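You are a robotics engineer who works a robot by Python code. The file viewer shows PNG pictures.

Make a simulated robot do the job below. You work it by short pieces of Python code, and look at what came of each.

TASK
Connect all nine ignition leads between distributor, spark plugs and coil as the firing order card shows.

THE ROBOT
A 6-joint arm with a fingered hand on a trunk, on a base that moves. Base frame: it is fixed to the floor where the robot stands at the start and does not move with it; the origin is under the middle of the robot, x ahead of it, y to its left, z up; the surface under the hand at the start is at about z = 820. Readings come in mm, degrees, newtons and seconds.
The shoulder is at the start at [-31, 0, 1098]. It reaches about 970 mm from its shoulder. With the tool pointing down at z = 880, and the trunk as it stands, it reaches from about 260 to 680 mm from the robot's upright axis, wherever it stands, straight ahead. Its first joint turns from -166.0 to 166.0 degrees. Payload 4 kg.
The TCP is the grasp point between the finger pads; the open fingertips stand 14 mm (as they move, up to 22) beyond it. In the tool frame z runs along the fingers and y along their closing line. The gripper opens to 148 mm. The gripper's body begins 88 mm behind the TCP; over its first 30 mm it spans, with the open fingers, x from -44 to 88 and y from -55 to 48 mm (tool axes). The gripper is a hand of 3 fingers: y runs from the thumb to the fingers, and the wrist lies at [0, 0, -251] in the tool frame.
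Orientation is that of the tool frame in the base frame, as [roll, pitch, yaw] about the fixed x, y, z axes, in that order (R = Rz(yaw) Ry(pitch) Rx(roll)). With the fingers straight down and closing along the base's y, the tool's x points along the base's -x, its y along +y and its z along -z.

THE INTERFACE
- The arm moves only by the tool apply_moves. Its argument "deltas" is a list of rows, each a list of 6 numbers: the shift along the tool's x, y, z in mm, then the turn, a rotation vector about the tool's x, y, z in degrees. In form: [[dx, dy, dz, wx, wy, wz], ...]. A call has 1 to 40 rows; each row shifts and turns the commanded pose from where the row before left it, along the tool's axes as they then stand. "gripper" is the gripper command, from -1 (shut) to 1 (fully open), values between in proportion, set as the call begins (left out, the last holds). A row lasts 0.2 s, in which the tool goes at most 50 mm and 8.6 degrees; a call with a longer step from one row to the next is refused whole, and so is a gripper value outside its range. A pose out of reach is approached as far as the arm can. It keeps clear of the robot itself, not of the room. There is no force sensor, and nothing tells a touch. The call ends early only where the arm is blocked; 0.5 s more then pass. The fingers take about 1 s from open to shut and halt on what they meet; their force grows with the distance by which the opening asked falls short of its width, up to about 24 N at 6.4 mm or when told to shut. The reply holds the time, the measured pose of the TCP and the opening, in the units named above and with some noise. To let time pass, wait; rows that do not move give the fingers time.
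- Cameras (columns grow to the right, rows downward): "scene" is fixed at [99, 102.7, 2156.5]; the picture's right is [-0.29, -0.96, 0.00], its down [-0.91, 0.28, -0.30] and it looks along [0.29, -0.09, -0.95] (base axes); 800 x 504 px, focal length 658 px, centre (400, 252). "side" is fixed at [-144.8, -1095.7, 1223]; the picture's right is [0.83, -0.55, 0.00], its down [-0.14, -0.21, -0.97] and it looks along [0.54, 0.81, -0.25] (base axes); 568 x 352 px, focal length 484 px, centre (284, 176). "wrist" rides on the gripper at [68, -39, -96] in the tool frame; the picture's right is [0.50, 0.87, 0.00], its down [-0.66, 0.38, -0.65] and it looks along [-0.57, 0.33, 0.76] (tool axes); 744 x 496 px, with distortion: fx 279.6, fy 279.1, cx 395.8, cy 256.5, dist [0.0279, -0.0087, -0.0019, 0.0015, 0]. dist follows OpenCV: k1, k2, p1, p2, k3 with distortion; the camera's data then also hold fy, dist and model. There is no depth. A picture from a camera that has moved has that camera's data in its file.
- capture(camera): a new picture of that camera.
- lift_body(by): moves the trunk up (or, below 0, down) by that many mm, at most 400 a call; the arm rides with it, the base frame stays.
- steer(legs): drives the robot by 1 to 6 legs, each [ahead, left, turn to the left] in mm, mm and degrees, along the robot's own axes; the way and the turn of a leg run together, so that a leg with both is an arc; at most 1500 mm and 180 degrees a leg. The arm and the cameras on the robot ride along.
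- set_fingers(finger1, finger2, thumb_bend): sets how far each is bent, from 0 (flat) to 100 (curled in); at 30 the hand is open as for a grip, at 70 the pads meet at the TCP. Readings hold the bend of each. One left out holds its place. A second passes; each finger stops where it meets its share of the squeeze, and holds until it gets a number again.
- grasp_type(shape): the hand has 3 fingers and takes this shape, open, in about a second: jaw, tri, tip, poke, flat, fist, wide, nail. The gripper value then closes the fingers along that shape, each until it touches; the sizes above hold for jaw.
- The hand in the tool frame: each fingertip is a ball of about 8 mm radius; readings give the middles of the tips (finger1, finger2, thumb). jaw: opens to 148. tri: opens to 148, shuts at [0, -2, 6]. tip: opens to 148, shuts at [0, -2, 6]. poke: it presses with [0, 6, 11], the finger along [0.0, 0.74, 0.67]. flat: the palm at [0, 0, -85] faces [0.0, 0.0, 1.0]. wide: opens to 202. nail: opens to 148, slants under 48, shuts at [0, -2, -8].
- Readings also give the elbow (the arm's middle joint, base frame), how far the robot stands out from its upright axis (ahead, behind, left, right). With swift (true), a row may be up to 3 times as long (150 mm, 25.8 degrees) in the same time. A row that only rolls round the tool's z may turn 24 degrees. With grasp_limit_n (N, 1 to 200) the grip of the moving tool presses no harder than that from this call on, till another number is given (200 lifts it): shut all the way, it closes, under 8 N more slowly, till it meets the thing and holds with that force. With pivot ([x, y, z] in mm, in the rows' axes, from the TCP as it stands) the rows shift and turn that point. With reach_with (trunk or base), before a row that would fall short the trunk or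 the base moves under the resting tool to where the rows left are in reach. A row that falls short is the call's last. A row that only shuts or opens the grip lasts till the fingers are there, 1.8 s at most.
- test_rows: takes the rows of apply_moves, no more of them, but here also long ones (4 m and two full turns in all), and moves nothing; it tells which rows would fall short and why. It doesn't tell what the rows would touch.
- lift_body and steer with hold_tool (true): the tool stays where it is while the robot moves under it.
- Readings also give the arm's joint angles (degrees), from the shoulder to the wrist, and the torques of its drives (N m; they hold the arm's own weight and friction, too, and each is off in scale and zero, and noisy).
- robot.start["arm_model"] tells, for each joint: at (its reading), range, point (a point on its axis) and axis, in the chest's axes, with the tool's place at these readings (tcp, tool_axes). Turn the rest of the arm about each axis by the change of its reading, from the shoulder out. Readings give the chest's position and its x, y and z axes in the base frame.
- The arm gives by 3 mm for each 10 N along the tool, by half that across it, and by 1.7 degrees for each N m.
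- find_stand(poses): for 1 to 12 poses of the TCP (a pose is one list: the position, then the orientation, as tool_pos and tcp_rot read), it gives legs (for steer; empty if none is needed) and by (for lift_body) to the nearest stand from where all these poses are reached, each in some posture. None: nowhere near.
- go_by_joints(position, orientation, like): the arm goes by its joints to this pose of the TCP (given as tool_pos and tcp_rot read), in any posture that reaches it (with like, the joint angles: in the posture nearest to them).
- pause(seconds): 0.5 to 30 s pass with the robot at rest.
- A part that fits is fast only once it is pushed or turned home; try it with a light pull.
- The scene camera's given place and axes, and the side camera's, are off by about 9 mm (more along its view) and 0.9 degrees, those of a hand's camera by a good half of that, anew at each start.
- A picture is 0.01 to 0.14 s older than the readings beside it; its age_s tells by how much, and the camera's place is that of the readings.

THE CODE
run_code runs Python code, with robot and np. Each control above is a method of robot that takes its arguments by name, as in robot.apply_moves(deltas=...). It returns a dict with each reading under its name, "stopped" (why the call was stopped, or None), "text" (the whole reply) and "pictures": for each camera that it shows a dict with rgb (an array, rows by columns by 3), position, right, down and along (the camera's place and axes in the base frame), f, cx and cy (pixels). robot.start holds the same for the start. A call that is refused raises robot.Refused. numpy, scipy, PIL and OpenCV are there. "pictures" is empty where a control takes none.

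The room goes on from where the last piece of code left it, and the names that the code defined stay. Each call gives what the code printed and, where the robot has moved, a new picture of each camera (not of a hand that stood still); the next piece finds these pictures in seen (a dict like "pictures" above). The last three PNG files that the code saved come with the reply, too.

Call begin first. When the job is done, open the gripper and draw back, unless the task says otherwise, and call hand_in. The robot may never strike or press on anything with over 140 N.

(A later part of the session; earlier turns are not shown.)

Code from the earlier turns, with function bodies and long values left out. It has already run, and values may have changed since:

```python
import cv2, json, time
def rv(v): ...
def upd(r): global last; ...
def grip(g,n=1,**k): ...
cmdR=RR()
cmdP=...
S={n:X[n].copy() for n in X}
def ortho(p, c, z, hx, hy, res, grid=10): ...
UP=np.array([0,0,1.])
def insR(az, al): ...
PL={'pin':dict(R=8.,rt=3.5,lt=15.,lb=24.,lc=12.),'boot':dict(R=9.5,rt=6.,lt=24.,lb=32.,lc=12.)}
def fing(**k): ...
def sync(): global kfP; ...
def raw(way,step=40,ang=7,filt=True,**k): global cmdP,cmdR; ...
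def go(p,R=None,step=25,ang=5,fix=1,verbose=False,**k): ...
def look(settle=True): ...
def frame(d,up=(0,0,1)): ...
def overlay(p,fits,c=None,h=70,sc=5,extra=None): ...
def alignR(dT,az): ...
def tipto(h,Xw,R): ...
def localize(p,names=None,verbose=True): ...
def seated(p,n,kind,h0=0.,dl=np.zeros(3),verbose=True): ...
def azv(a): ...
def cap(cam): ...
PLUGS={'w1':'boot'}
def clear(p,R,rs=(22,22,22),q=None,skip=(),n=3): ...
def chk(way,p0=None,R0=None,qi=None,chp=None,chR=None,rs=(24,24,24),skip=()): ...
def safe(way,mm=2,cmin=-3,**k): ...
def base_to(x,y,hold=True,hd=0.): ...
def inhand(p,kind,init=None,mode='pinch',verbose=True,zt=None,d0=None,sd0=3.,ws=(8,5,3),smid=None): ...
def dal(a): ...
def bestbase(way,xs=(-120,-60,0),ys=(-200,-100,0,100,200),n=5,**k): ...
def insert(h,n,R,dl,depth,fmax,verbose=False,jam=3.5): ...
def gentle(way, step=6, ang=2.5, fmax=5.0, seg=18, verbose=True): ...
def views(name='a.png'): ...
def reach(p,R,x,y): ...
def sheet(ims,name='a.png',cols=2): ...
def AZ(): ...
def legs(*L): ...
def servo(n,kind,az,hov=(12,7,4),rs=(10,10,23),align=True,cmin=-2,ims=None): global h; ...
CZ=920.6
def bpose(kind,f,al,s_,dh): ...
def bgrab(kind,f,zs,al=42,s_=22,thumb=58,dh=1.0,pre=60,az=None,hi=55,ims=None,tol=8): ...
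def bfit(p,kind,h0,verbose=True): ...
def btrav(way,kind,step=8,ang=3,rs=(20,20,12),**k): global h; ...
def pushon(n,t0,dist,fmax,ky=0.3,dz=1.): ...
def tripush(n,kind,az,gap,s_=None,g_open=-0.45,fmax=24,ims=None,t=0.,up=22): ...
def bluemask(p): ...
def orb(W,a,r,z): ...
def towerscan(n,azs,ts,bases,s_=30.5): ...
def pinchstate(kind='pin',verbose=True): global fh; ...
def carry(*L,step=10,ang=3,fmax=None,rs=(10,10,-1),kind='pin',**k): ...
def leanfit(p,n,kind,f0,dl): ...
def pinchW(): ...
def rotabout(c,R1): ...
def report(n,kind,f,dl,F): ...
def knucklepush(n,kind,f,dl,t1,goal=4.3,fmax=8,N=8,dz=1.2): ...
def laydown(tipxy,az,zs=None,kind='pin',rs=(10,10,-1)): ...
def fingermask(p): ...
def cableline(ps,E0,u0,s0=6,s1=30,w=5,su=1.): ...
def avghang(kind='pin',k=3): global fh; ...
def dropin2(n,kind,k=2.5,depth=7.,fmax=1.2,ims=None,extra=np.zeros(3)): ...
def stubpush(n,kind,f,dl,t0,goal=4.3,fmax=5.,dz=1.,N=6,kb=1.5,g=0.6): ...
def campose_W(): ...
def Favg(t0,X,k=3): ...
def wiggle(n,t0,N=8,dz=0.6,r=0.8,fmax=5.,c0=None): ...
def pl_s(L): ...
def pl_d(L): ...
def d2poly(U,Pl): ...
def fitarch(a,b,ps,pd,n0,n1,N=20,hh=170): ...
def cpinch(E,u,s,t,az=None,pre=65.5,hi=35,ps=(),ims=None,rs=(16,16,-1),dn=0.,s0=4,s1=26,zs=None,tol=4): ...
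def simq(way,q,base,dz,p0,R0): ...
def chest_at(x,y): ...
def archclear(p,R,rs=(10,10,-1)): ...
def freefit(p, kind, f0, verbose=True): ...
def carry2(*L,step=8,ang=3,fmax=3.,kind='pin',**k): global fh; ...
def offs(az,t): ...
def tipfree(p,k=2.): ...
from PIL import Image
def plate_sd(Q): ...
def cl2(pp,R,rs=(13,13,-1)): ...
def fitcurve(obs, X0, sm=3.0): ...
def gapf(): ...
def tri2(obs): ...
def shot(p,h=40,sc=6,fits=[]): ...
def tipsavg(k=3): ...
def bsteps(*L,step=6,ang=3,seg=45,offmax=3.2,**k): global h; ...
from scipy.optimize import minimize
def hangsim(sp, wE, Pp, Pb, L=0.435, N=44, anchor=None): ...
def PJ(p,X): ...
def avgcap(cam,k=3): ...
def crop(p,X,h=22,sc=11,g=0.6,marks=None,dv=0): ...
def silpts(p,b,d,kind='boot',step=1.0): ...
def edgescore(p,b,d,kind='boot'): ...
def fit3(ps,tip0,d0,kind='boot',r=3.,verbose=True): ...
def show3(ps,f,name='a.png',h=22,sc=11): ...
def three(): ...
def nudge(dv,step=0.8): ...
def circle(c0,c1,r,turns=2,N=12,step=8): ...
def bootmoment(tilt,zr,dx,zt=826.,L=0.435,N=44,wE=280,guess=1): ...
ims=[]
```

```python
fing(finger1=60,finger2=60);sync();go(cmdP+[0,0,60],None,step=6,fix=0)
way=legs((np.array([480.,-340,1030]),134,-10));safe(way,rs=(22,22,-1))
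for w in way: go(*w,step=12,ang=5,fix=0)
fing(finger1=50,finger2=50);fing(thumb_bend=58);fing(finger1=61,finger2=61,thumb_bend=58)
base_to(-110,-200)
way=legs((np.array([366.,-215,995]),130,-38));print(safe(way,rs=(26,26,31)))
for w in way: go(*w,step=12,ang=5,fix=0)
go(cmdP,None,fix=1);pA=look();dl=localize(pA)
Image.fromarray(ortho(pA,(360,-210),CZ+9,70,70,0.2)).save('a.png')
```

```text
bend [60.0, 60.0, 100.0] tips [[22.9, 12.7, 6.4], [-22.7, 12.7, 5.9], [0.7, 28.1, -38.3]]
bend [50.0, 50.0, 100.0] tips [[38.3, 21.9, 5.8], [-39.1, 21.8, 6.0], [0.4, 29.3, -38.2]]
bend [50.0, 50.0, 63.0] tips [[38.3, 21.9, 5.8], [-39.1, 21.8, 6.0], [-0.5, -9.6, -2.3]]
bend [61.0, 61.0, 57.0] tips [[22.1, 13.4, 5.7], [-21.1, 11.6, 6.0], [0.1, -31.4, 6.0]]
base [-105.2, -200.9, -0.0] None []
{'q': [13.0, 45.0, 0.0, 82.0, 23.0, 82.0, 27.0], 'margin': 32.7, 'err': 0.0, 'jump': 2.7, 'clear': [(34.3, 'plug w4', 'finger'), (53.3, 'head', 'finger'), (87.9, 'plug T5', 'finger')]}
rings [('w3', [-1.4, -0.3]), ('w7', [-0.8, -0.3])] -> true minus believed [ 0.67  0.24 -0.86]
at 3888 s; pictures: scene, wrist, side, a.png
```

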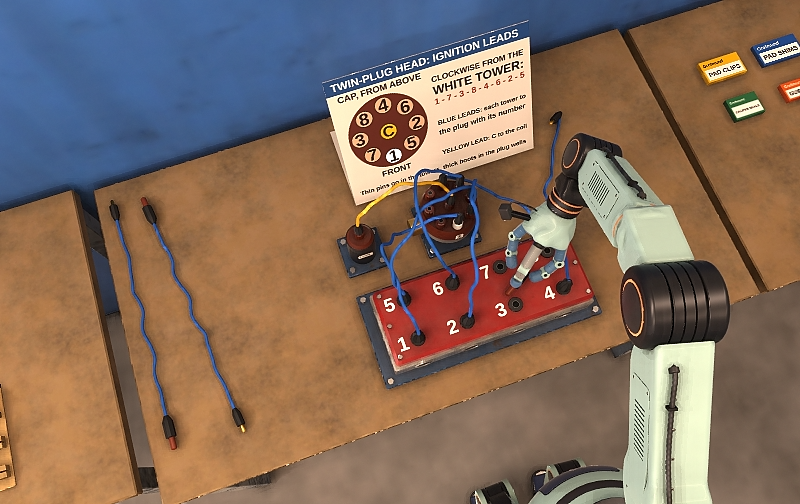

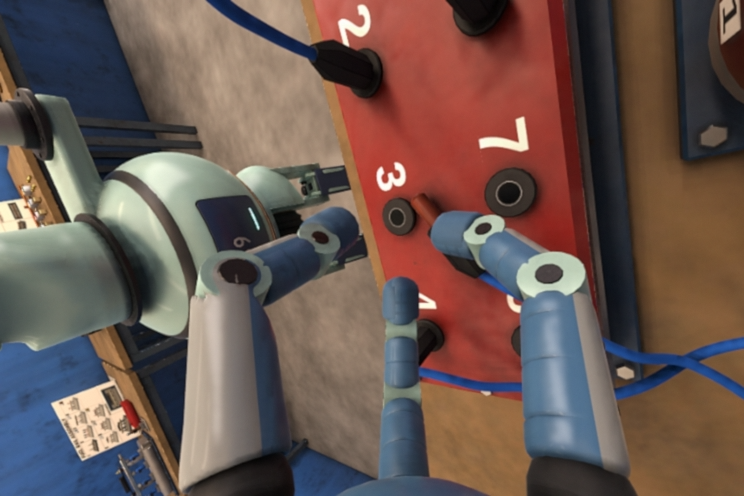

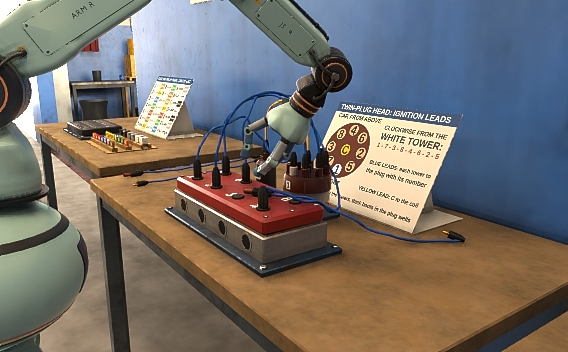

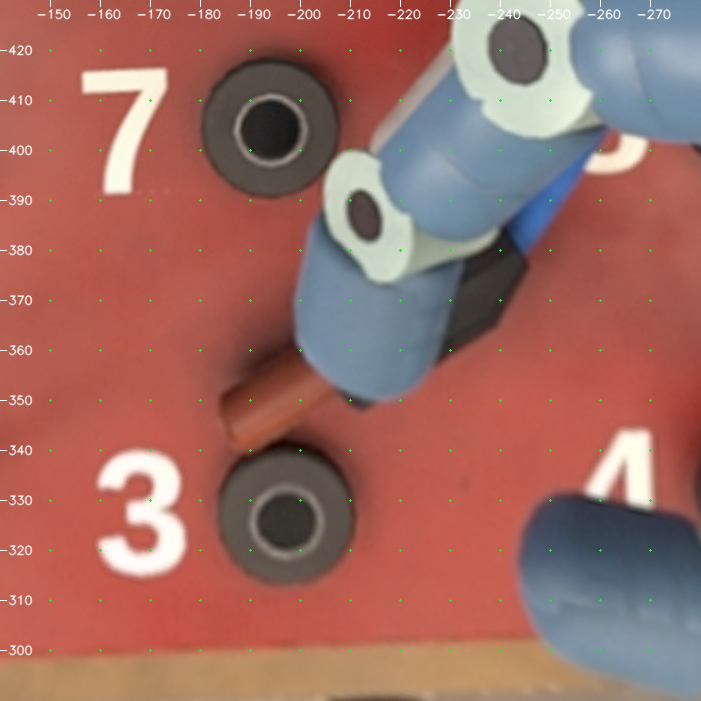

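```python
f=dict(b=np.array([356.,-205,CZ+9.3]),d=azv(123));ims=[]
g=bgrab('boot',f,CZ,al=48,s_=26.5,ims=ims,dh=0.4,hi=40,pre=61,thumb=56)
go(cmdP+[0,0,5],None,step=1.5,fix=0);fing(finger1=70,finger2=70,thumb_bend=65.5);print(tipsavg(2))
p=look();h=inhand(p,'boot',mode='two',d0=dal(46),sd0=10);ims.append(overlay(h['q'],h,c=(410,255),h=70,sc=4));sheet(ims)
```

```text
bend [61.0, 61.0, 56.0] tips [[22.1, 13.4, 5.7], [-20.7, 12.6, 6.6], [0.5, -33.8, 5.9]]
{'q': [16.0, 51.0, 0.0, 81.0, 28.0, 80.0, 27.0], 'margin': 32.1, 'err': 0.0, 'jump': 4.4, 'clear': [(2.4, 'head', 'finger'), (9.5, 'plug w4', 'finger'), (66.9, 'plug T5', 'cam')]}
fit [ 357.98 -205.43  929.39] [-0.53  0.85  0.01] az 122.2 tilt 0.3 roll -1 144 201 0.18
down True [0.28 0.25 1.7 ] left 0.0
bend [64.0, 64.0, 56.0] tips [[15.2, 9.4, 7.5], [-17.1, 9.1, 7.4], [0.5, -33.8, 5.9]]
gap 32.3 height [ 8.42  8.69 38.51]
bend [64.0, 63.0, 65.0] tips [[14.6, 7.7, 10.7], [-15.7, 7.3, 9.7], [0.3, -18.6, 6.0]]
(30.3, [[14.6, 7.7, 10.7], [-15.7, 7.3, 9.7], [0.3, -18.6, 6.0]])
in hand: tip [ -0.96 -26.18  47.09] al 42.1 yaw -0.2 s 26.3 off [0.3 0.2 0.2] n 110 205 rms 0.19 tipd [15.4, 14.9, 21.9] | W [ 342.19 -183.07  928.86] [-0.53  0.84 -0.11]
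at 3903 s; pictures: scene, wrist, side, a.png
```

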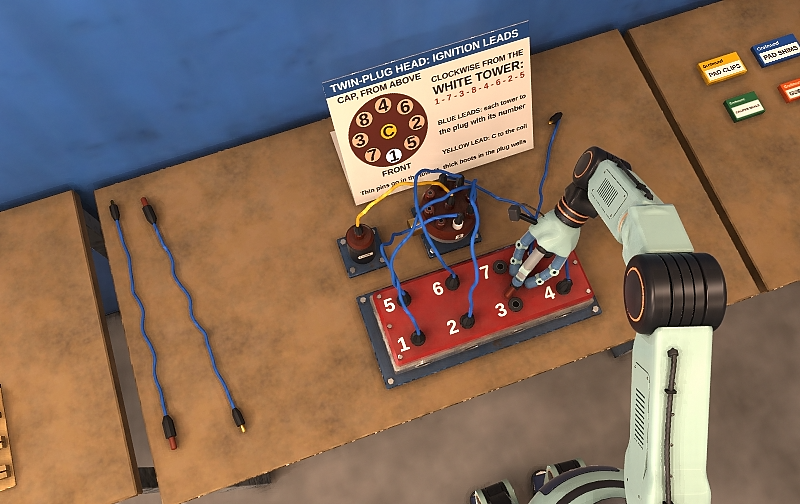

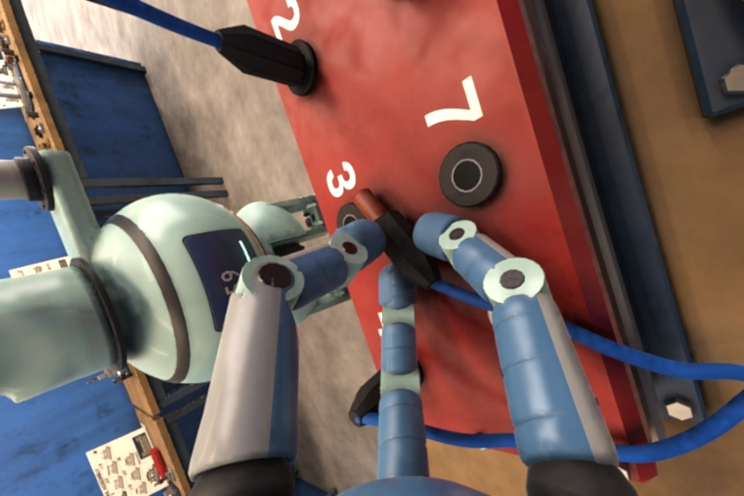

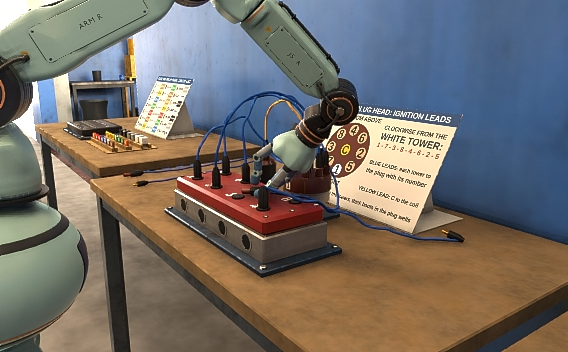

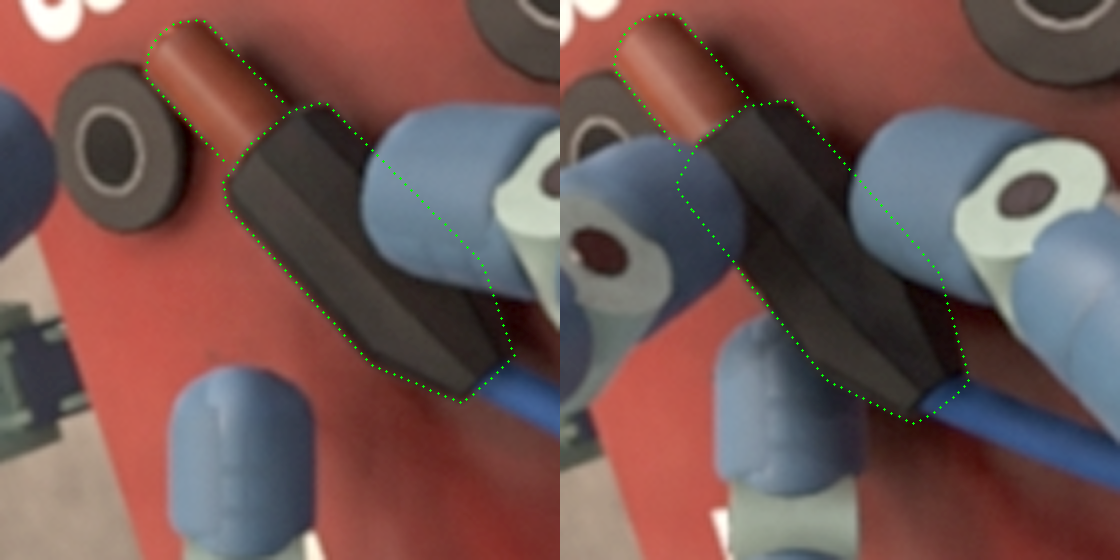

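```python
ok=bsteps((np.array([360.,-225,1010]),135,-46),(np.array([300.,-215,1090]),148,-52),(np.array([285.,-215,1125]),150,-52),seg=50);print(ok)
a=cap('scene');b=cap('side')
```

```text
{'q': [11.0, 36.0, 0.0, 83.0, 16.0, 108.0, 16.0], 'margin': 7.3, 'err': 0.0, 'jump': 5.0, 'clear': [(17.2, 'plug w4', 'finger'), (27.4, 'head', 'finger'), (81.4, 'plug T5', 'cam')]}
[ 366. -225.  977.] az 129 t -44 al 43 yaw -0 s 27.3 [ 1.2 -0.8 -0.7] n 124 gap 30.3 res 0.9
[ 359. -225. 1009.] az 135 t -46 al 42 yaw -0 s 27.2 [ 1.1 -0.7 -0.6] n 140 gap 30.3 res 0.8
[ 340. -221. 1037.] az 139 t -48 al 43 yaw -0 s 27.3 [ 1.3 -0.9 -0.8] n 137 gap 30.3 res 0.3
[ 320. -219. 1064.] az 144 t -50 al 44 yaw 0 s 27.3 [ 1.3 -0.8 -0.8] n 118 gap 30.3 res 1.0
[ 299. -214. 1089.] az 148 t -52 al 43 yaw 0 s 27.2 [ 1.  -0.6 -0.5] n 118 gap 30.3 res 0.3
[ 285. -215. 1124.] az 150 t -52 al 43 yaw 0 s 27.3 [ 1.1 -0.7 -0.7] n 126 gap 30.3 res 1.0
True
at 3912 s; pictures: scene, wrist, side
```

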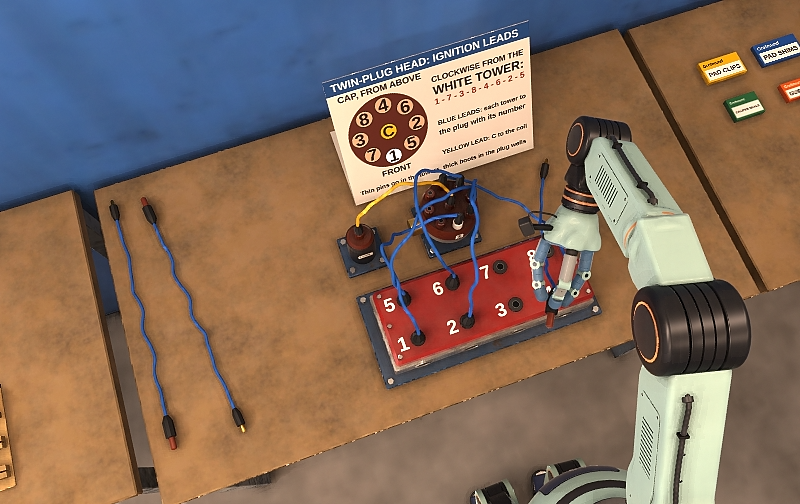

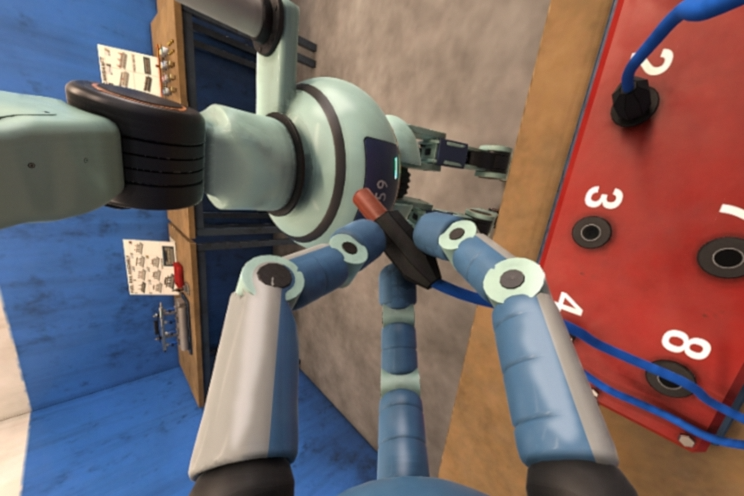

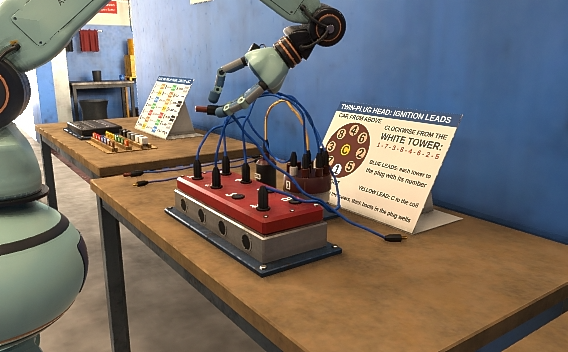

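```python
for azf in (190,200,212,222):
    L2=[(np.array([345.,-230,1075]),180,-15),(np.array([392.,-202,1012]),azf,43)]
    Rw=alignR(h['d'],azf);wayf=legs(*L2)+[(tipto(h,S['w7']-[0,0,16],Rw),Rw)];print(azf,chk(wayf,rs=(20,20,12)),bestbase(wayf,xs=(-150,-105),ys=(-200,-140,-80),n=2))
```

```text
190 {'q': [3.0, 26.0, 0.0, 137.0, 161.0, 30.0, -174.0], 'margin': -1.8, 'err': 0.0, 'jump': 87.5, 'clear': [(20.5, 'head', 'finger'), (38.7, 'plug w2', 'cam'), (54.1, 'plug w6', 'finger')]} [(-23, -105, -80, [23.0, 28.0, 0.0, 132.0, 132.0, 31.0, -161.0]), (-27, -150, -80, [20.0, 31.0, 0.0, 124.0, 128.0, 28.0, -154.0])]
200 {'q': [9.0, 27.0, 0.0, 135.0, 140.0, 31.0, -166.0], 'margin': 6.1, 'err': 0.0, 'jump': 41.8, 'clear': [(20.5, 'head', 'finger'), (53.5, 'plug w4', 'finger'), (58.2, 'plug w6', 'finger')]} [(-14, -105, -80, [27.0, 30.0, 0.0, 128.0, 112.0, 34.0, -153.0]), (-19, -150, -80, [24.0, 33.0, 0.0, 120.0, 109.0, 31.0, -146.0])]
212 {'q': [13.0, 28.0, 0.0, 131.0, 116.0, 34.0, -157.0], 'margin': 11.3, 'err': 0.0, 'jump': 30.5, 'clear': [(20.5, 'head', 'finger'), (35.8, 'plug w4', 'finger'), (63.7, 'plug w6', 'finger')]} [(1, -105, -80, [30.0, 32.0, 0.0, 122.0, 93.0, 39.0, -146.0]), (0, -105, -140, [22.0, 30.0, 0.0, 127.0, 104.0, 36.0, -152.0])]
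222 {'q': [16.0, 30.0, 0.0, 126.0, 98.0, 37.0, -150.0], 'margin': 11.3, 'err': 0.0, 'jump': 24.7, 'clear': [(20.5, 'head', 'finger'), (24.6, 'plug w4', 'finger'), (68.9, 'plug w6', 'finger')]} [(3, -105, -140, [24.0, 32.0, 0.0, 122.0, 88.0, 40.0, -146.0]), (1, -105, -80, [32.0, 35.0, 0.0, 116.0, 79.0, 44.0, -142.0])]
at 3912 s; pictures: none, as the robot has not moved
```

```python
azf=222
L2=[(np.array([335.,-235,1085]),190,-30),(np.array([365.,-225,1050]),222,5),(np.array([394.,-202,1012]),azf,43)]
ok=bsteps(*L2,seg=50);print(ok)
go(cmdP,None,fix=1);p=look();h=bfit(p,'boot',h);dl=localize(p)
sheet([overlay(h['q'],h,c=(390,220),h=90,sc=4)],'a.png',1)
```

```text
{'q': [17.0, 23.0, 0.0, 125.0, 88.0, 37.0, -137.0], 'margin': 8.5, 'err': 0.0, 'jump': 18.1, 'clear': [(49.5, 'plug w4', 'finger'), (70.4, 'head', 'finger'), (81.7, 'plug w6', 'finger')]}
[ 299. -221. 1114.] az 160 t -47 al 41 yaw 0 s 27.2 [ 1.  -0.6 -0.5] n 128 gap 30.3 res 0.3
[ 309. -224. 1106.] az 170 t -41 al 41 yaw -0 s 27.4 [ 1.  -0.6 -0.5] n 142 gap 30.3 res 0.6
[ 322. -230. 1094.] az 180 t -36 al 41 yaw -0 s 27.2 [ 1.  -0.6 -0.5] n 134 gap 30.3 res 0.5
[ 337. -235. 1087.] az 190 t -30 al 40 yaw -1 s 27.4 [ 0.9 -0.4 -0.4] n 141 gap 30.3 res 0.5
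[ 343. -233. 1077.] az 198 t -21 al 44 yaw 3 s 27.2 [ 1.4 -1.  -1.1] n 126 gap 30.3 res 0.3
[ 349. -230. 1066.] az 206 t -13 al 40 yaw 0 s 27.2 [ 0.9 -0.5 -0.5] n 130 gap 30.3 res 0.4
[ 357. -227. 1059.] az 214 t -4 al 39 yaw -2 s 27.2 [0.3 0.1 0.1] n 131 gap 30.3 res 0.3
[ 365. -226. 1050.] az 222 t 5 al 40 yaw -0 s 27.1 [ 0.6 -0.2 -0.2] n 144 gap 30.3 res 0.3
[ 372. -220. 1040.] az 222 t 15 al 41 yaw -0 s 27.4 [ 0.8 -0.6 -0.5] n 148 gap 30.3 res 0.5
[ 379. -213. 1031.] az 222 t 24 al 42 yaw -0 s 27.3 [ 0.7 -0.5 -0.5] n 123 gap 30.3 res 0.5
[ 387. -208. 1022.] az 222 t 33 al 43 yaw -0 s 27.0 [ 0.3 -0.3 -0.3] n 124 gap 30.3 res 0.6
[ 393. -202. 1011.] az 222 t 43 al 44 yaw -0 s 27.0 [0.2 0.  0. ] n 130 gap 30.3 res 0.3
True
in hand: tip [ -1.39 -27.66  47.11] al 44.1 yaw -0.3 s 27.3 off [ 0.5 -0.3 -0.3] n 133 205 rms 0.20 tipd [15.7, 14.6, 22.2] | W [ 402.6  -194.65  957.86] [-0.01 -0.02 -1.  ]
rings [('w7', [-0.1, 0.2]), ('w8', [0.1, 0.1])] -> true minus believed [ 0.14 -0.18 -0.13]
at 3929 s; pictures: scene, wrist, side, a.png
```

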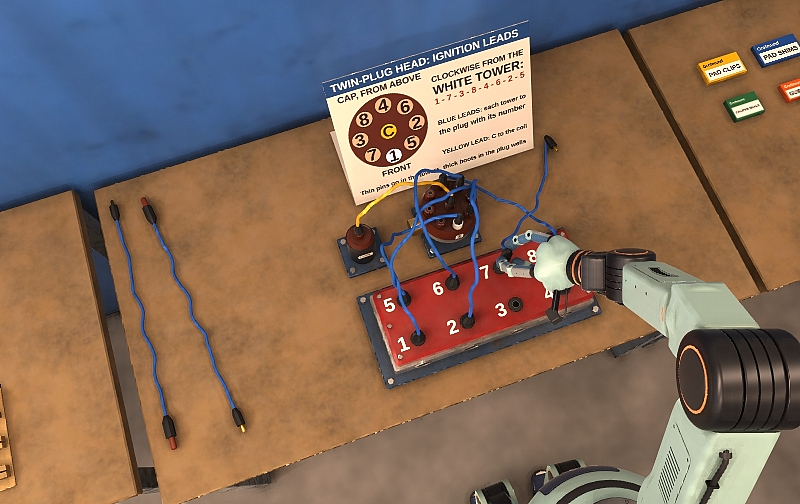

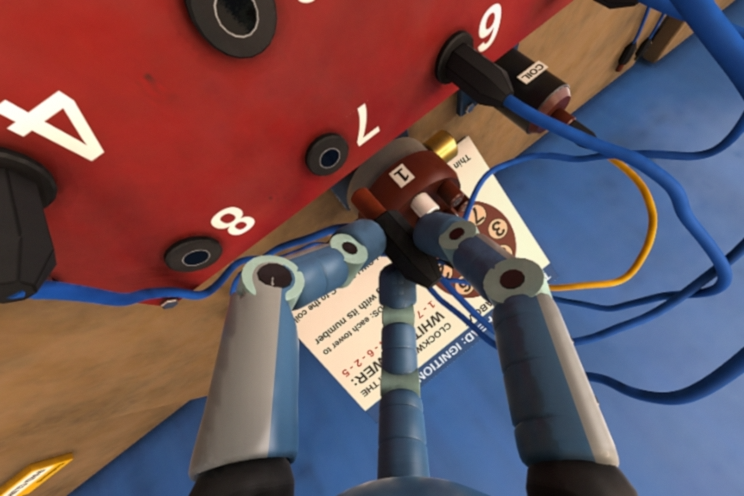

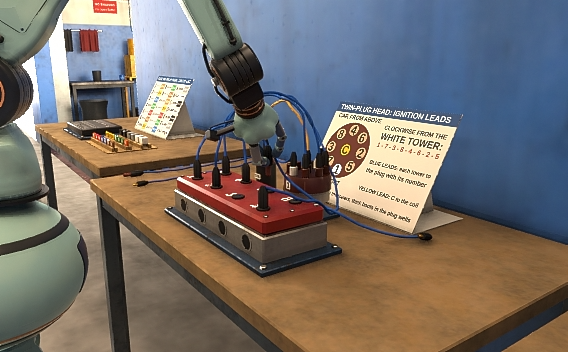

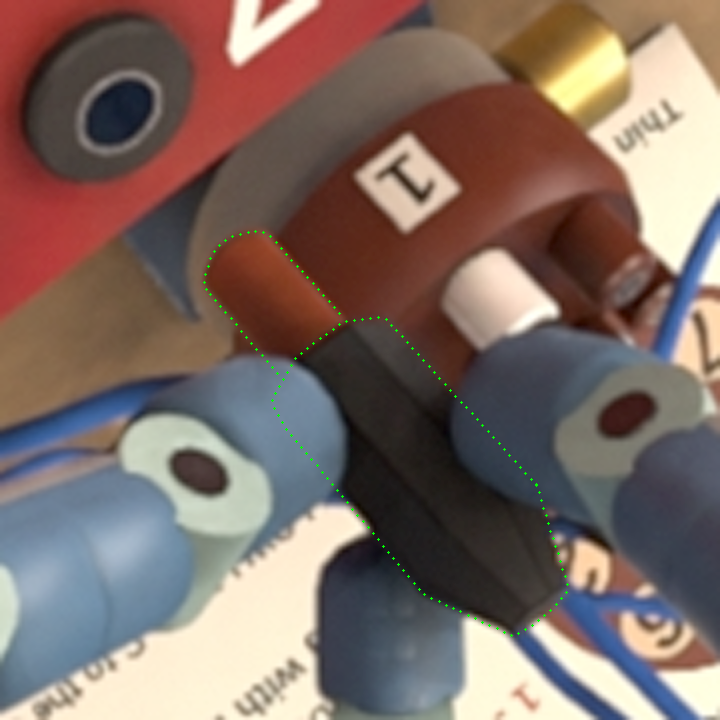

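```python
n='w7';R=alignR(h['d'],azf);print(safe([(tipto(h,S[n]-[0,0,22],R),R)],rs=(20,20,16)))
go(tipto(h,S[n]-dl+[0,0,11],R),R,step=3,ang=1,fix=1);p=look();h=bfit(p,'boot',h);dl=localize(p)
R=alignR(h['d'],azf);res,t0,tg=insert(h,n,R,dl,24,12)
p=look(False);h2=bfit(p,'boot',h);print(h2['tip']@cmdR.T+cmdP-tg)
sheet([overlay(h2['q'],h2,c=(390,220),h=90,sc=4)],'a.png',1)
```

```text
{'q': [17.0, 32.0, 0.0, 126.0, 100.0, 39.0, -152.0], 'margin': 19.9, 'err': 0.0, 'jump': 7.7, 'clear': [(11.3, 'head', 'finger'), (17.4, 'plug w4', 'finger'), (67.7, 'plug w6', 'finger')]}
in hand: tip [  1.65 -30.42  43.46] al 48.8 yaw 2.8 s 26.8 off [ 0.3 -0.  -0. ] n 98 213 rms 0.24 tipd [15.4, 14.9, 20.4] | W [ 398.62 -194.17  936.51] [-0.09 -0.01 -1.  ]
rings [('w3', [0.5, -0.1]), ('w7', [0.8, -0.1]), ('w8', [0.9, -0.7])] -> true minus believed [-0.14  0.21 -0.48]
done -2:0.3 -0:-0.7 0:-0.6 2:-0.8 2:0.3 4:-1.2 4:-0.9 6:-0.3 6:-0.5 8:-0.4 8:0.7 10:1.0 10:2.2 12:2.5 12:0.6 14:0.2 14:1.9 16:0.9 16:2.3 18:3.6 18:3.3 20:4.9 20:5.2 22:5.9 22:7.3 24:7.7 F [0.18 0.65 7.68] [[14.6, 10.9, 10.2], [-15.4, 9.6, 9.4], [0.3, -18.6, 6.0]]
in hand: tip [  1.12 -26.5   40.24] al 50.9 yaw 1.4 s 24.0 off [-0.3 -0.3 -0.3] n 68 216 rms 0.25 tipd [14.7, 15.4, 21.6] | W [ 404.42 -194.26  906.83] [-0.01 -0.04 -1.  ]
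[  0.31  -0.1  -18.4 ]
at 3948 s; pictures: scene, wrist, side, a.png
```

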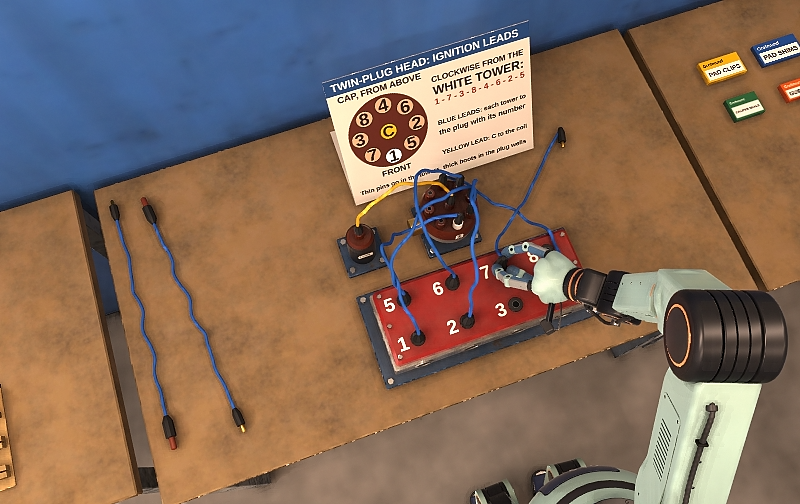

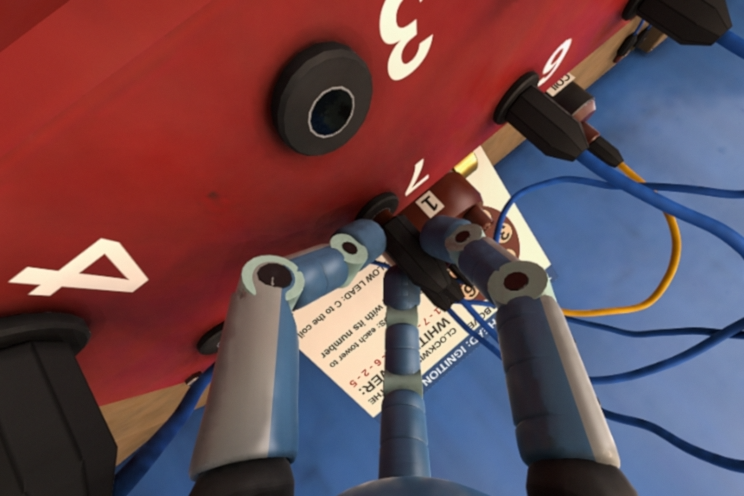

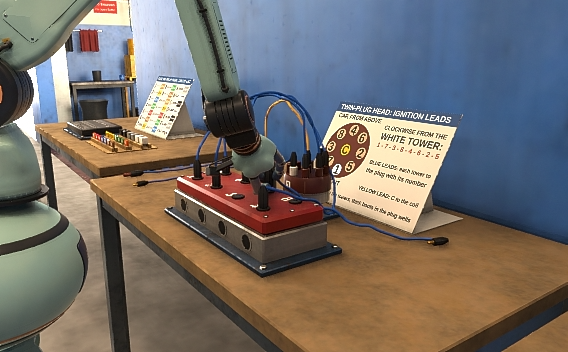

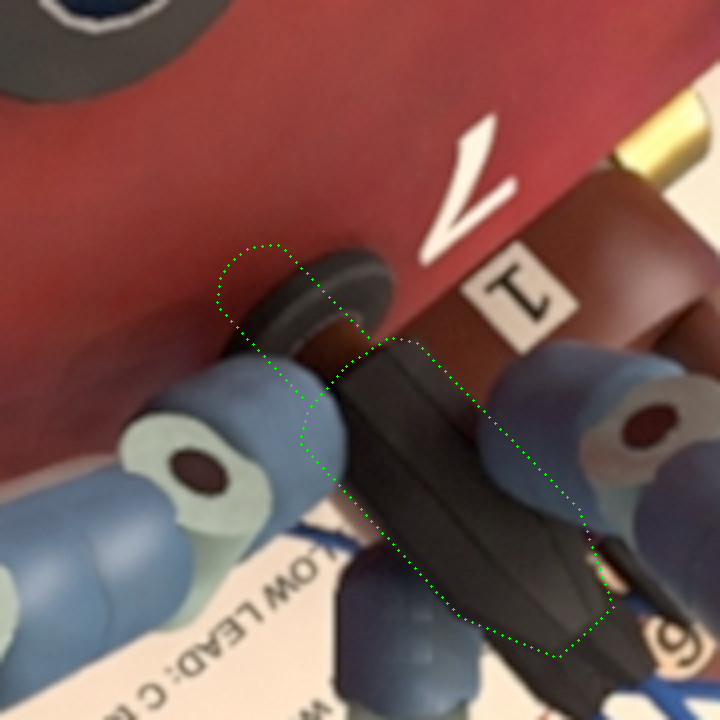

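```python
raw([(cmdP+[0,0,2],None)],1.5,1,filt=False);fing(finger1=60,finger2=60);sync()
go(cmdP+[0,0,12],None,step=3,fix=0);grip(-0.45,3);PLUGS['w7']='boot'
way=legs((S[n]+[-8,-8,62],205,10));print(safe(way,rs=(28,28,28),skip=('plug w7',)));print(gentle(way,step=4,ang=3,fmax=4));go(cmdP,None,fix=1)
p=look();dl=localize(p);f=seated(p,n,'boot',5,dl);a,b=views()
```

```text
bend [60.0, 60.0, 65.0] tips [[22.7, 12.7, 7.1], [-23.4, 13.3, 5.9], [0.3, -18.6, 6.0]]
{'q': [2.0, 26.0, 0.0, 110.0, 9.0, 32.0, -35.0], 'margin': 20.0, 'err': 0.0, 'jump': 31.5, 'clear': [(16.3, 'head', 'finger'), (31.3, 'plug w4', 'finger'), (58.0, 'plug w6', 'finger')]}
felt [0.3, 0.7, 0.3, 0.2, 0.4, 0.3]
True
rings [('w3', [0.1, 0.2])] -> true minus believed [-0.14 -0.13  0.02]
w7 gap 4.9 dir [-0.07  0.01 -1.  ] 93 153
at 3959 s; pictures: scene, wrist, side, a.png
```

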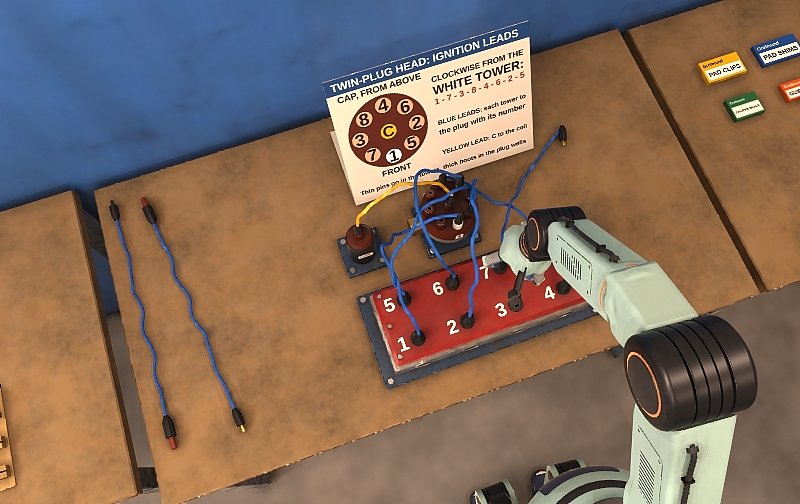

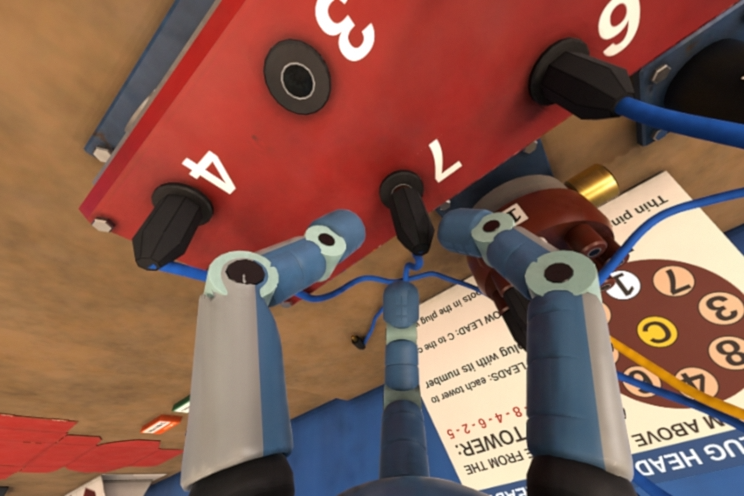

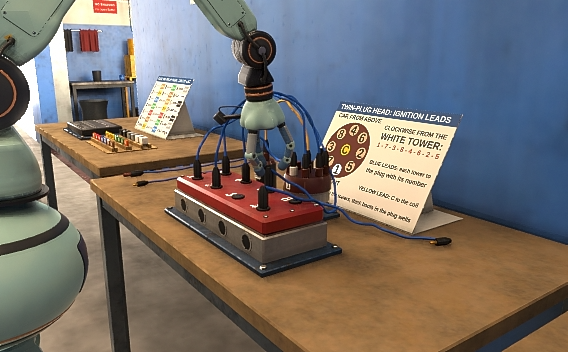

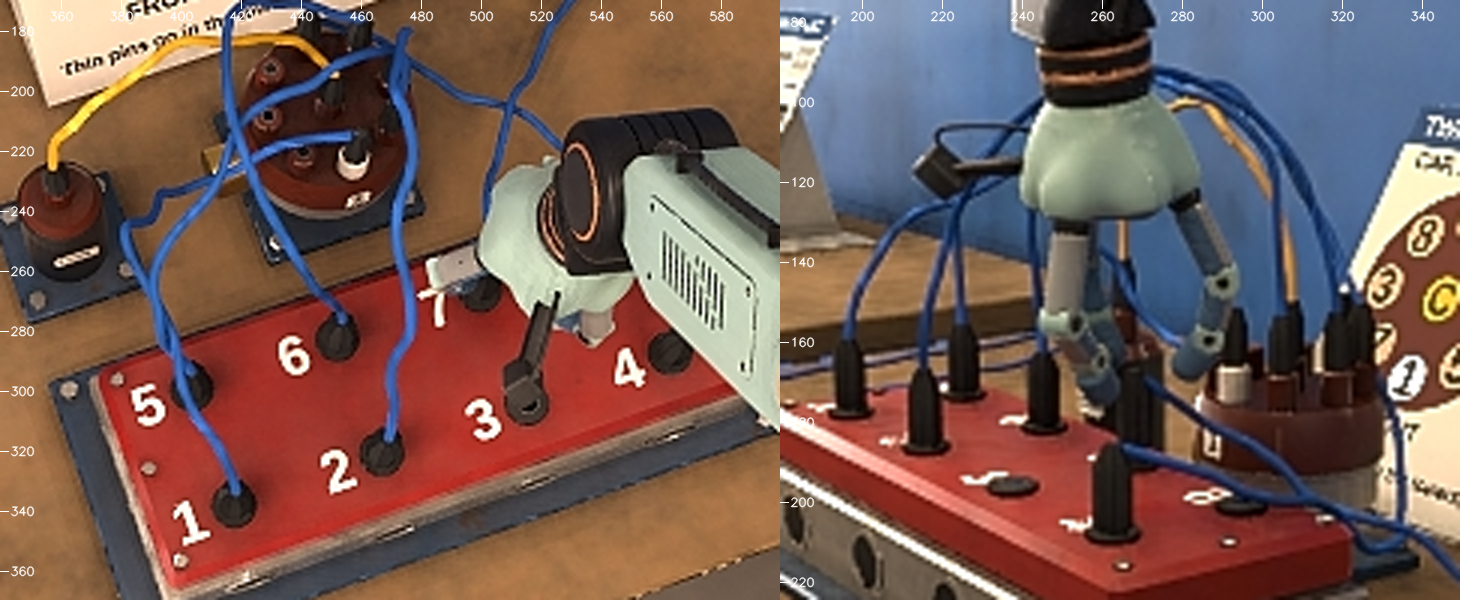

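```python
way=legs((S[n]+[-4,-8,70],235,9),(S[n]+[0,-4,62],268,8));print(safe(way,rs=(28,28,28),skip=('plug w7',)),[archclear(*w,(28,28,28))[0] for w in way]);print(gentle(way,step=4,ang=4,fmax=4))
ims=[];f=tripush(n,'boot',268,5,ims=ims,t=8);sheet(ims)
```

```text
{'q': [3.0, 31.0, 0.0, 100.0, 11.0, 46.0, -100.0], 'margin': 38.1, 'err': 0.0, 'jump': 9.2, 'clear': [(47.9, 'head', 'finger'), (58.9, 'plug w6', 'finger'), (61.2, 'plug T1', 'finger')]} [(46, '2', 'f1'), (50, '2', 'f1'), (54, '2', 'f1'), (52, '2', 'f2')]
felt [0.6, 0.7, 0.6, 0.4, 0.9, 0.6, 0.4, 0.4]
True
w7 gap 5.5 dir [-0.05 -0.04 -1.  ] 99 178
closed [ 0.66  0.2  -2.08] [[13.9, 8.2, 4.8], [-11.7, 8.1, 6.0], [-0.2, -13.8, 4.8]]
1:1.0 2:3.0 3:4.4 4:3.3 5:6.3 6:8.9 7:9.8 8:7.7 9:7.4 10:7.2 11:7.0 12:6.7 13:6.4 14:8.7 15:11.2 16:13.4 17:13.3 18:13.0 19:13.9 [ 0.49  1.11 13.89] lat [-1.21  0.87  0.  ] [[12.3, 8.6, 4.3], [-11.0, 7.8, 4.6], [0.0, -14.1, 3.9]]
w7 gap 4.0 dir [-0.02 -0.   -1.  ] 59 159
at 3985 s; pictures: scene, wrist, side, a.png
```

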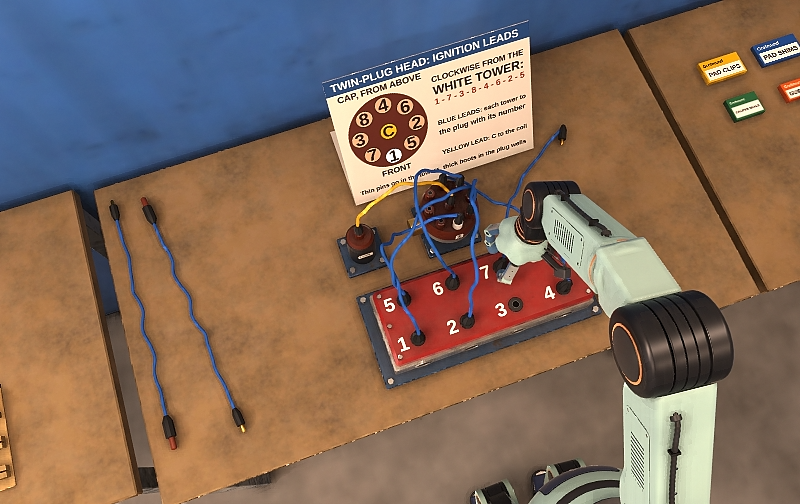

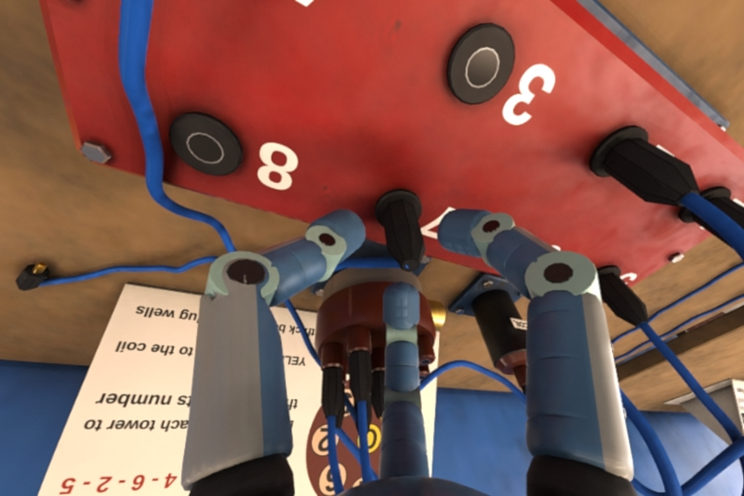

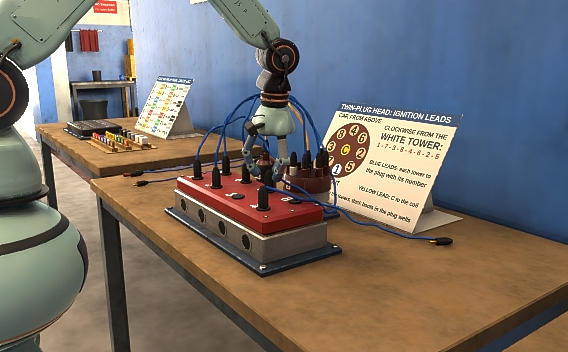

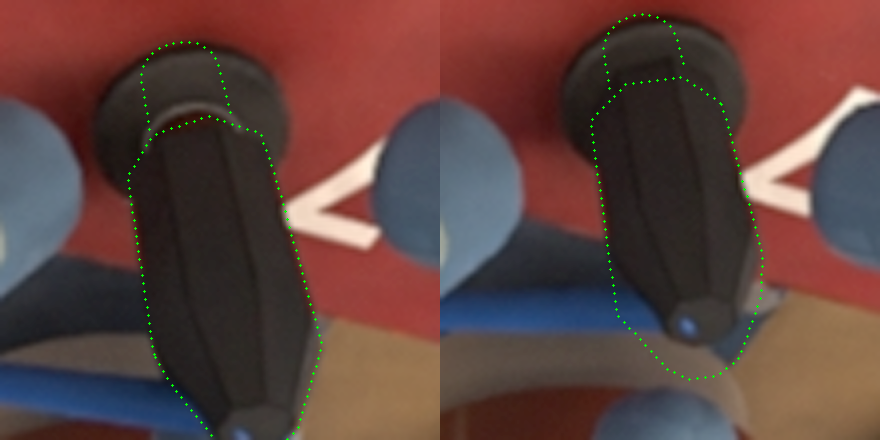

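```python
p=look();dl=localize(p)
fs=[seated(p,n,'boot',h0,dl) for h0 in (-4,-2,0)];f=max(fs,key=lambda f:f['n']);f2=seated(p,'w2','boot',-2,dl)
sheet([overlay(p,f,c=(400,240),h=55,sc=5),overlay(p,f2,h=55,sc=5)])
```

```text
rings [('w3', [0.3, 0.0]), ('w8', [0.6, -0.4])] -> true minus believed [-0.31  0.23 -0.45]
w7 gap -9.4 dir [-0.13 -0.12 -0.98] 67 167
w7 gap 1.2 dir [ 0.04  0.04 -1.  ] 59 147
w7 gap 3.8 dir [-0.02 -0.   -1.  ] 52 158
w2 gap -0.6 dir [-0.   -0.01 -1.  ] 113 217
at 3986 s; pictures: scene, wrist, side, a.png
```

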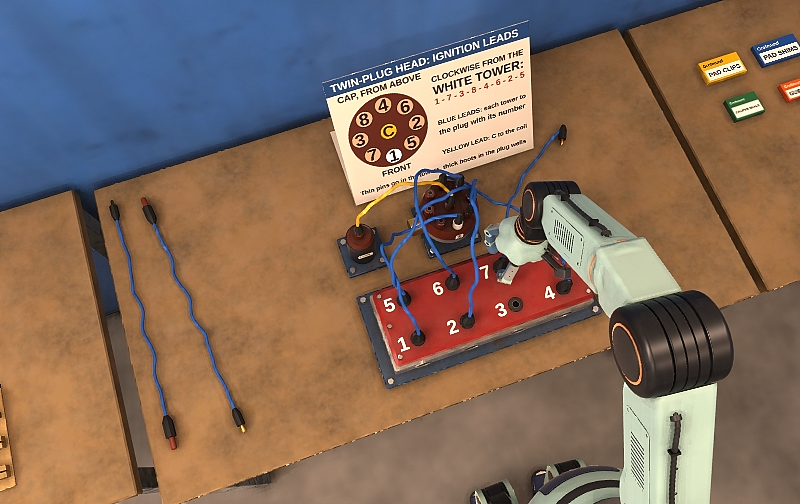

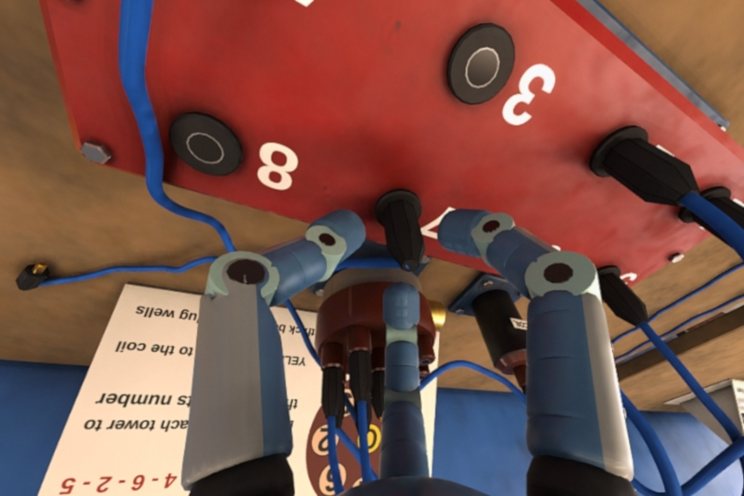

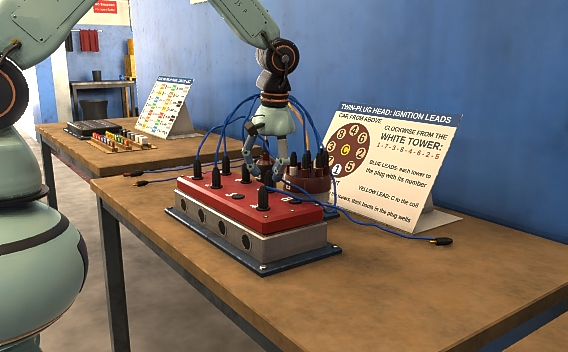

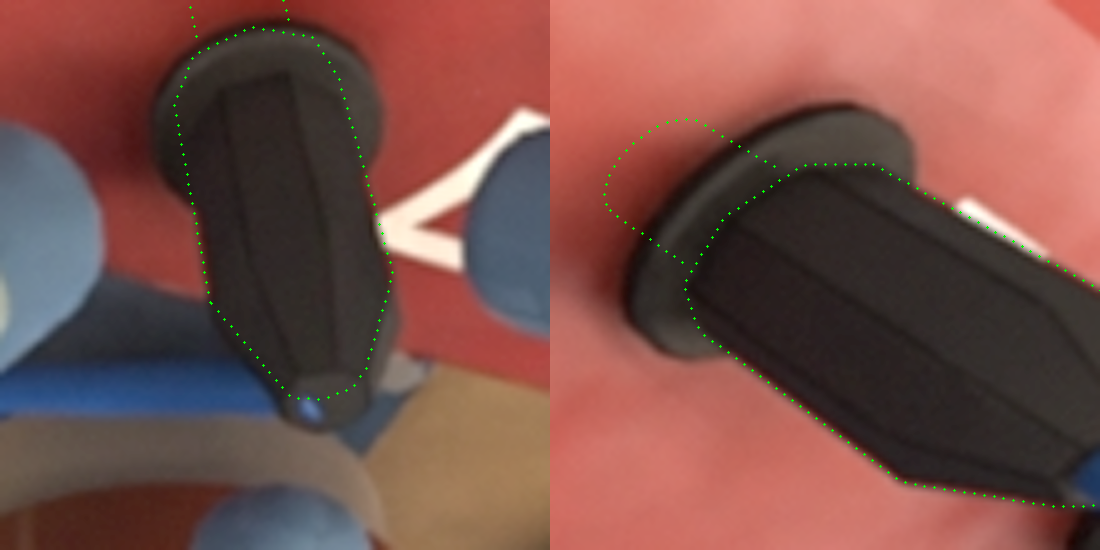

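```python
def nominal(n,kind,dl,gap=0.,roll=0): return dict(m=PL[kind],b=S[n]-dl+[0,0,gap],F=frame([0,0,-1])@rv([0,0,roll]),d=-UP,kind=kind)
sheet([overlay(p,nominal(n,'boot',dl,g_,roll=f['F'][0,0]*0+10),c=(400,235),h=55,sc=5) for g_ in (0,3)])
```

```text
at 3986 s; pictures: a.png
```

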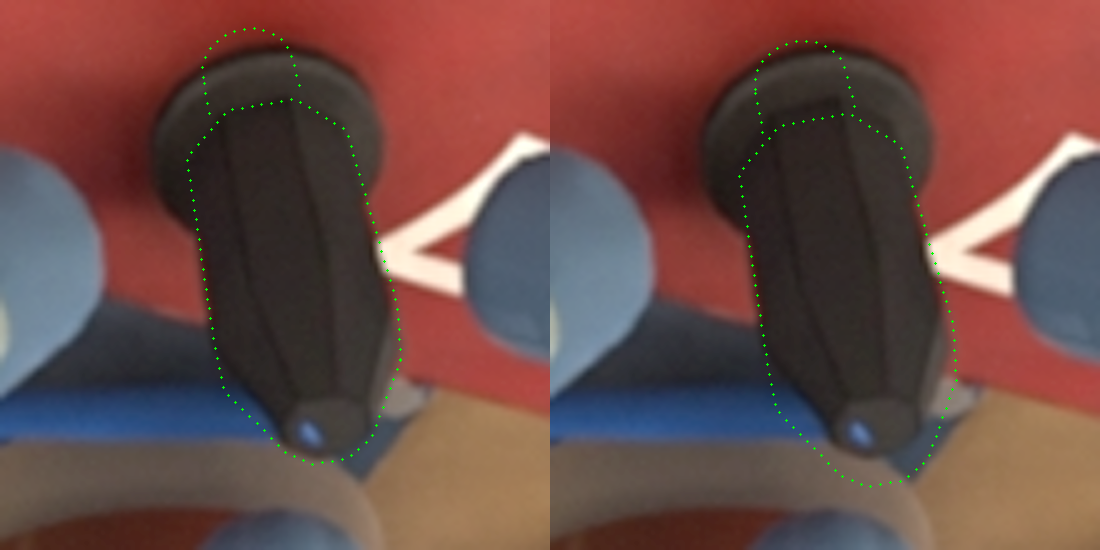

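```python
n='T7'
for az in (105,115,125,135,145):
    for t in (30,40,50,60):
        R=insR(az,t);c=S[n]+[0,0,43]-azv(az)*7;pp=c-R@np.array([0,4.2,6.])
        pt=S[n]+[0,0,27]-R@np.array([0,5.,9.])
        rb=max(((reach(pp,R,x,y) or [-1])[0],x,y) for x,y in ((-15,-200),(-15,-100),(-15,0),(-15,100),(-80,-100),(-80,50)))
        print(az,t,clear(pp,R,(10,10,-1),None,(),1),clear(pt,R,(15,15,-1),None,(),1),archclear(pp,R),rb)
```

```text
105 30 [(8.1, 'plug T1', 'finger')] [(11.5, 'plug T1', 'finger')] [(-15, 'Y', 'cam'), (-14, '6', 'palm'), (-9, '5', 'palm')] (61, -80, 50)
105 40 [(8.9, 'plug T1', 'finger')] [(12.2, 'plug T1', 'finger')] [(-8, 'Y', 'cam'), (2, '5', 'palm'), (8, '1', 'f2')] (58, -80, 50)
105 50 [(9.2, 'plug T1', 'finger')] [(4.4, 'plug K', 'cam')] [(-4, '1', 'th'), (-1, 'Y', 'cam'), (7, '5', 'palm')] (45, -80, 50)
105 60 [(6.9, 'plug K', 'cam')] [(-2.9, 'plug K', 'cam')] [(-20, '1', 'th'), (-1, 'Y', 'cam'), (15, '5', 'palm')] (37, -80, -100)
115 30 [(6.7, 'plug T1', 'finger')] [(9.5, 'plug T1', 'finger')] [(-21, '5', 'palm'), (-20, '6', 'palm'), (-9, 'Y', 'cam')] (58, -80, -100)
115 40 [(7.5, 'plug T1', 'finger')] [(10.1, 'plug T1', 'finger')] [(-14, '5', 'palm'), (-5, 'Y', 'cam'), (3, '6', 'palm')] (54, -80, -100)
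115 50 [(8.2, 'plug T1', 'finger')] [(-6.2, 'plug K', 'cam')] [(-12, '5', 'palm'), (-6, 'Y', 'cam'), (-2, '1', 'th')] (43, -80, 50)
115 60 [(-6.6, 'plug K', 'cam')] [(-16.4, 'plug K', 'cam')] [(-17, '1', 'palm'), (-7, '5', 'palm'), (-7, 'Y', 'cam')] (34, -80, -100)
125 30 [(5.4, 'plug T1', 'finger')] [(6.5, 'plug T1', 'finger')] [(-33, '5', 'palm'), (-28, '6', 'palm'), (-7, 'Y', 'cam')] (53, -80, -100)
125 40 [(6.5, 'plug T1', 'finger')] [(8.2, 'plug T1', 'finger')] [(-29, '5', 'palm'), (-8, '6', 'palm'), (-1, 'Y', 'cam')] (50, -80, -100)
125 50 [(7.2, 'plug T1', 'finger')] [(6.5, 'plug K', 'cam')] [(-26, '5', 'palm'), (2, 'Y', 'cam'), (3, '6', 'f2')] (41, -80, -100)
125 60 [(3.6, 'plug K', 'cam')] [(3.3, 'plug K', 'cam')] [(-26, '5', 'palm'), (-10, '1', 'palm'), (4, 'Y', 'cam')] (29, -80, -100)
135 30 [(4.8, 'plug T1', 'finger')] [(2.0, 'plug T1', 'finger')] [(-36, '6', 'palm'), (-29, '5', 'palm'), (7, '1', 'f2')] (49, -80, -100)
135 40 [(5.5, 'plug T1', 'finger')] [(5.5, 'plug T1', 'finger')] [(-26, '5', 'palm'), (-20, '6', 'palm'), (2, '1', 'cam')] (44, -80, -100)
135 50 [(6.1, 'plug T1', 'finger')] [(7.0, 'plug T1', 'finger')] [(-17, '5', 'palm'), (-15, '1', 'cam'), (-4, '6', 'palm')] (37, -80, -100)
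135 60 [(6.6, 'plug T1', 'finger')] [(7.4, 'plug T1', 'finger')] [(-16, '5', 'palm'), (-3, '1', 'cam'), (-3, '6', 'f2')] (24, -80, -100)
145 30 [(5.2, 'plug T1', 'finger')] [(-1.9, 'plug T1', 'finger')] [(-29, '6', 'palm'), (-17, '5', 'palm'), (-2, '1', 'cam')] (46, -80, 50)
145 40 [(5.3, 'plug T1', 'finger')] [(1.0, 'plug T1', 'finger')] [(-33, '6', 'palm'), (-20, '1', 'cam'), (-10, '5', 'palm')] (39, -80, -100)
145 50 [(5.5, 'plug T1', 'finger')] [(4.1, 'plug T1', 'finger')] [(-18, '6', 'palm'), (-11, '1', 'cam'), (0, '5', 'palm')] (34, -80, -100)
145 60 [(5.6, 'plug T1', 'finger')] [(6.0, 'plug T1', 'finger')] [(-11, '6', 'palm'), (3, '1', 'cam'), (9, '5', 'palm')] (32, -80, -100)
at 3986 s; pictures: none, as the robot has not moved
```

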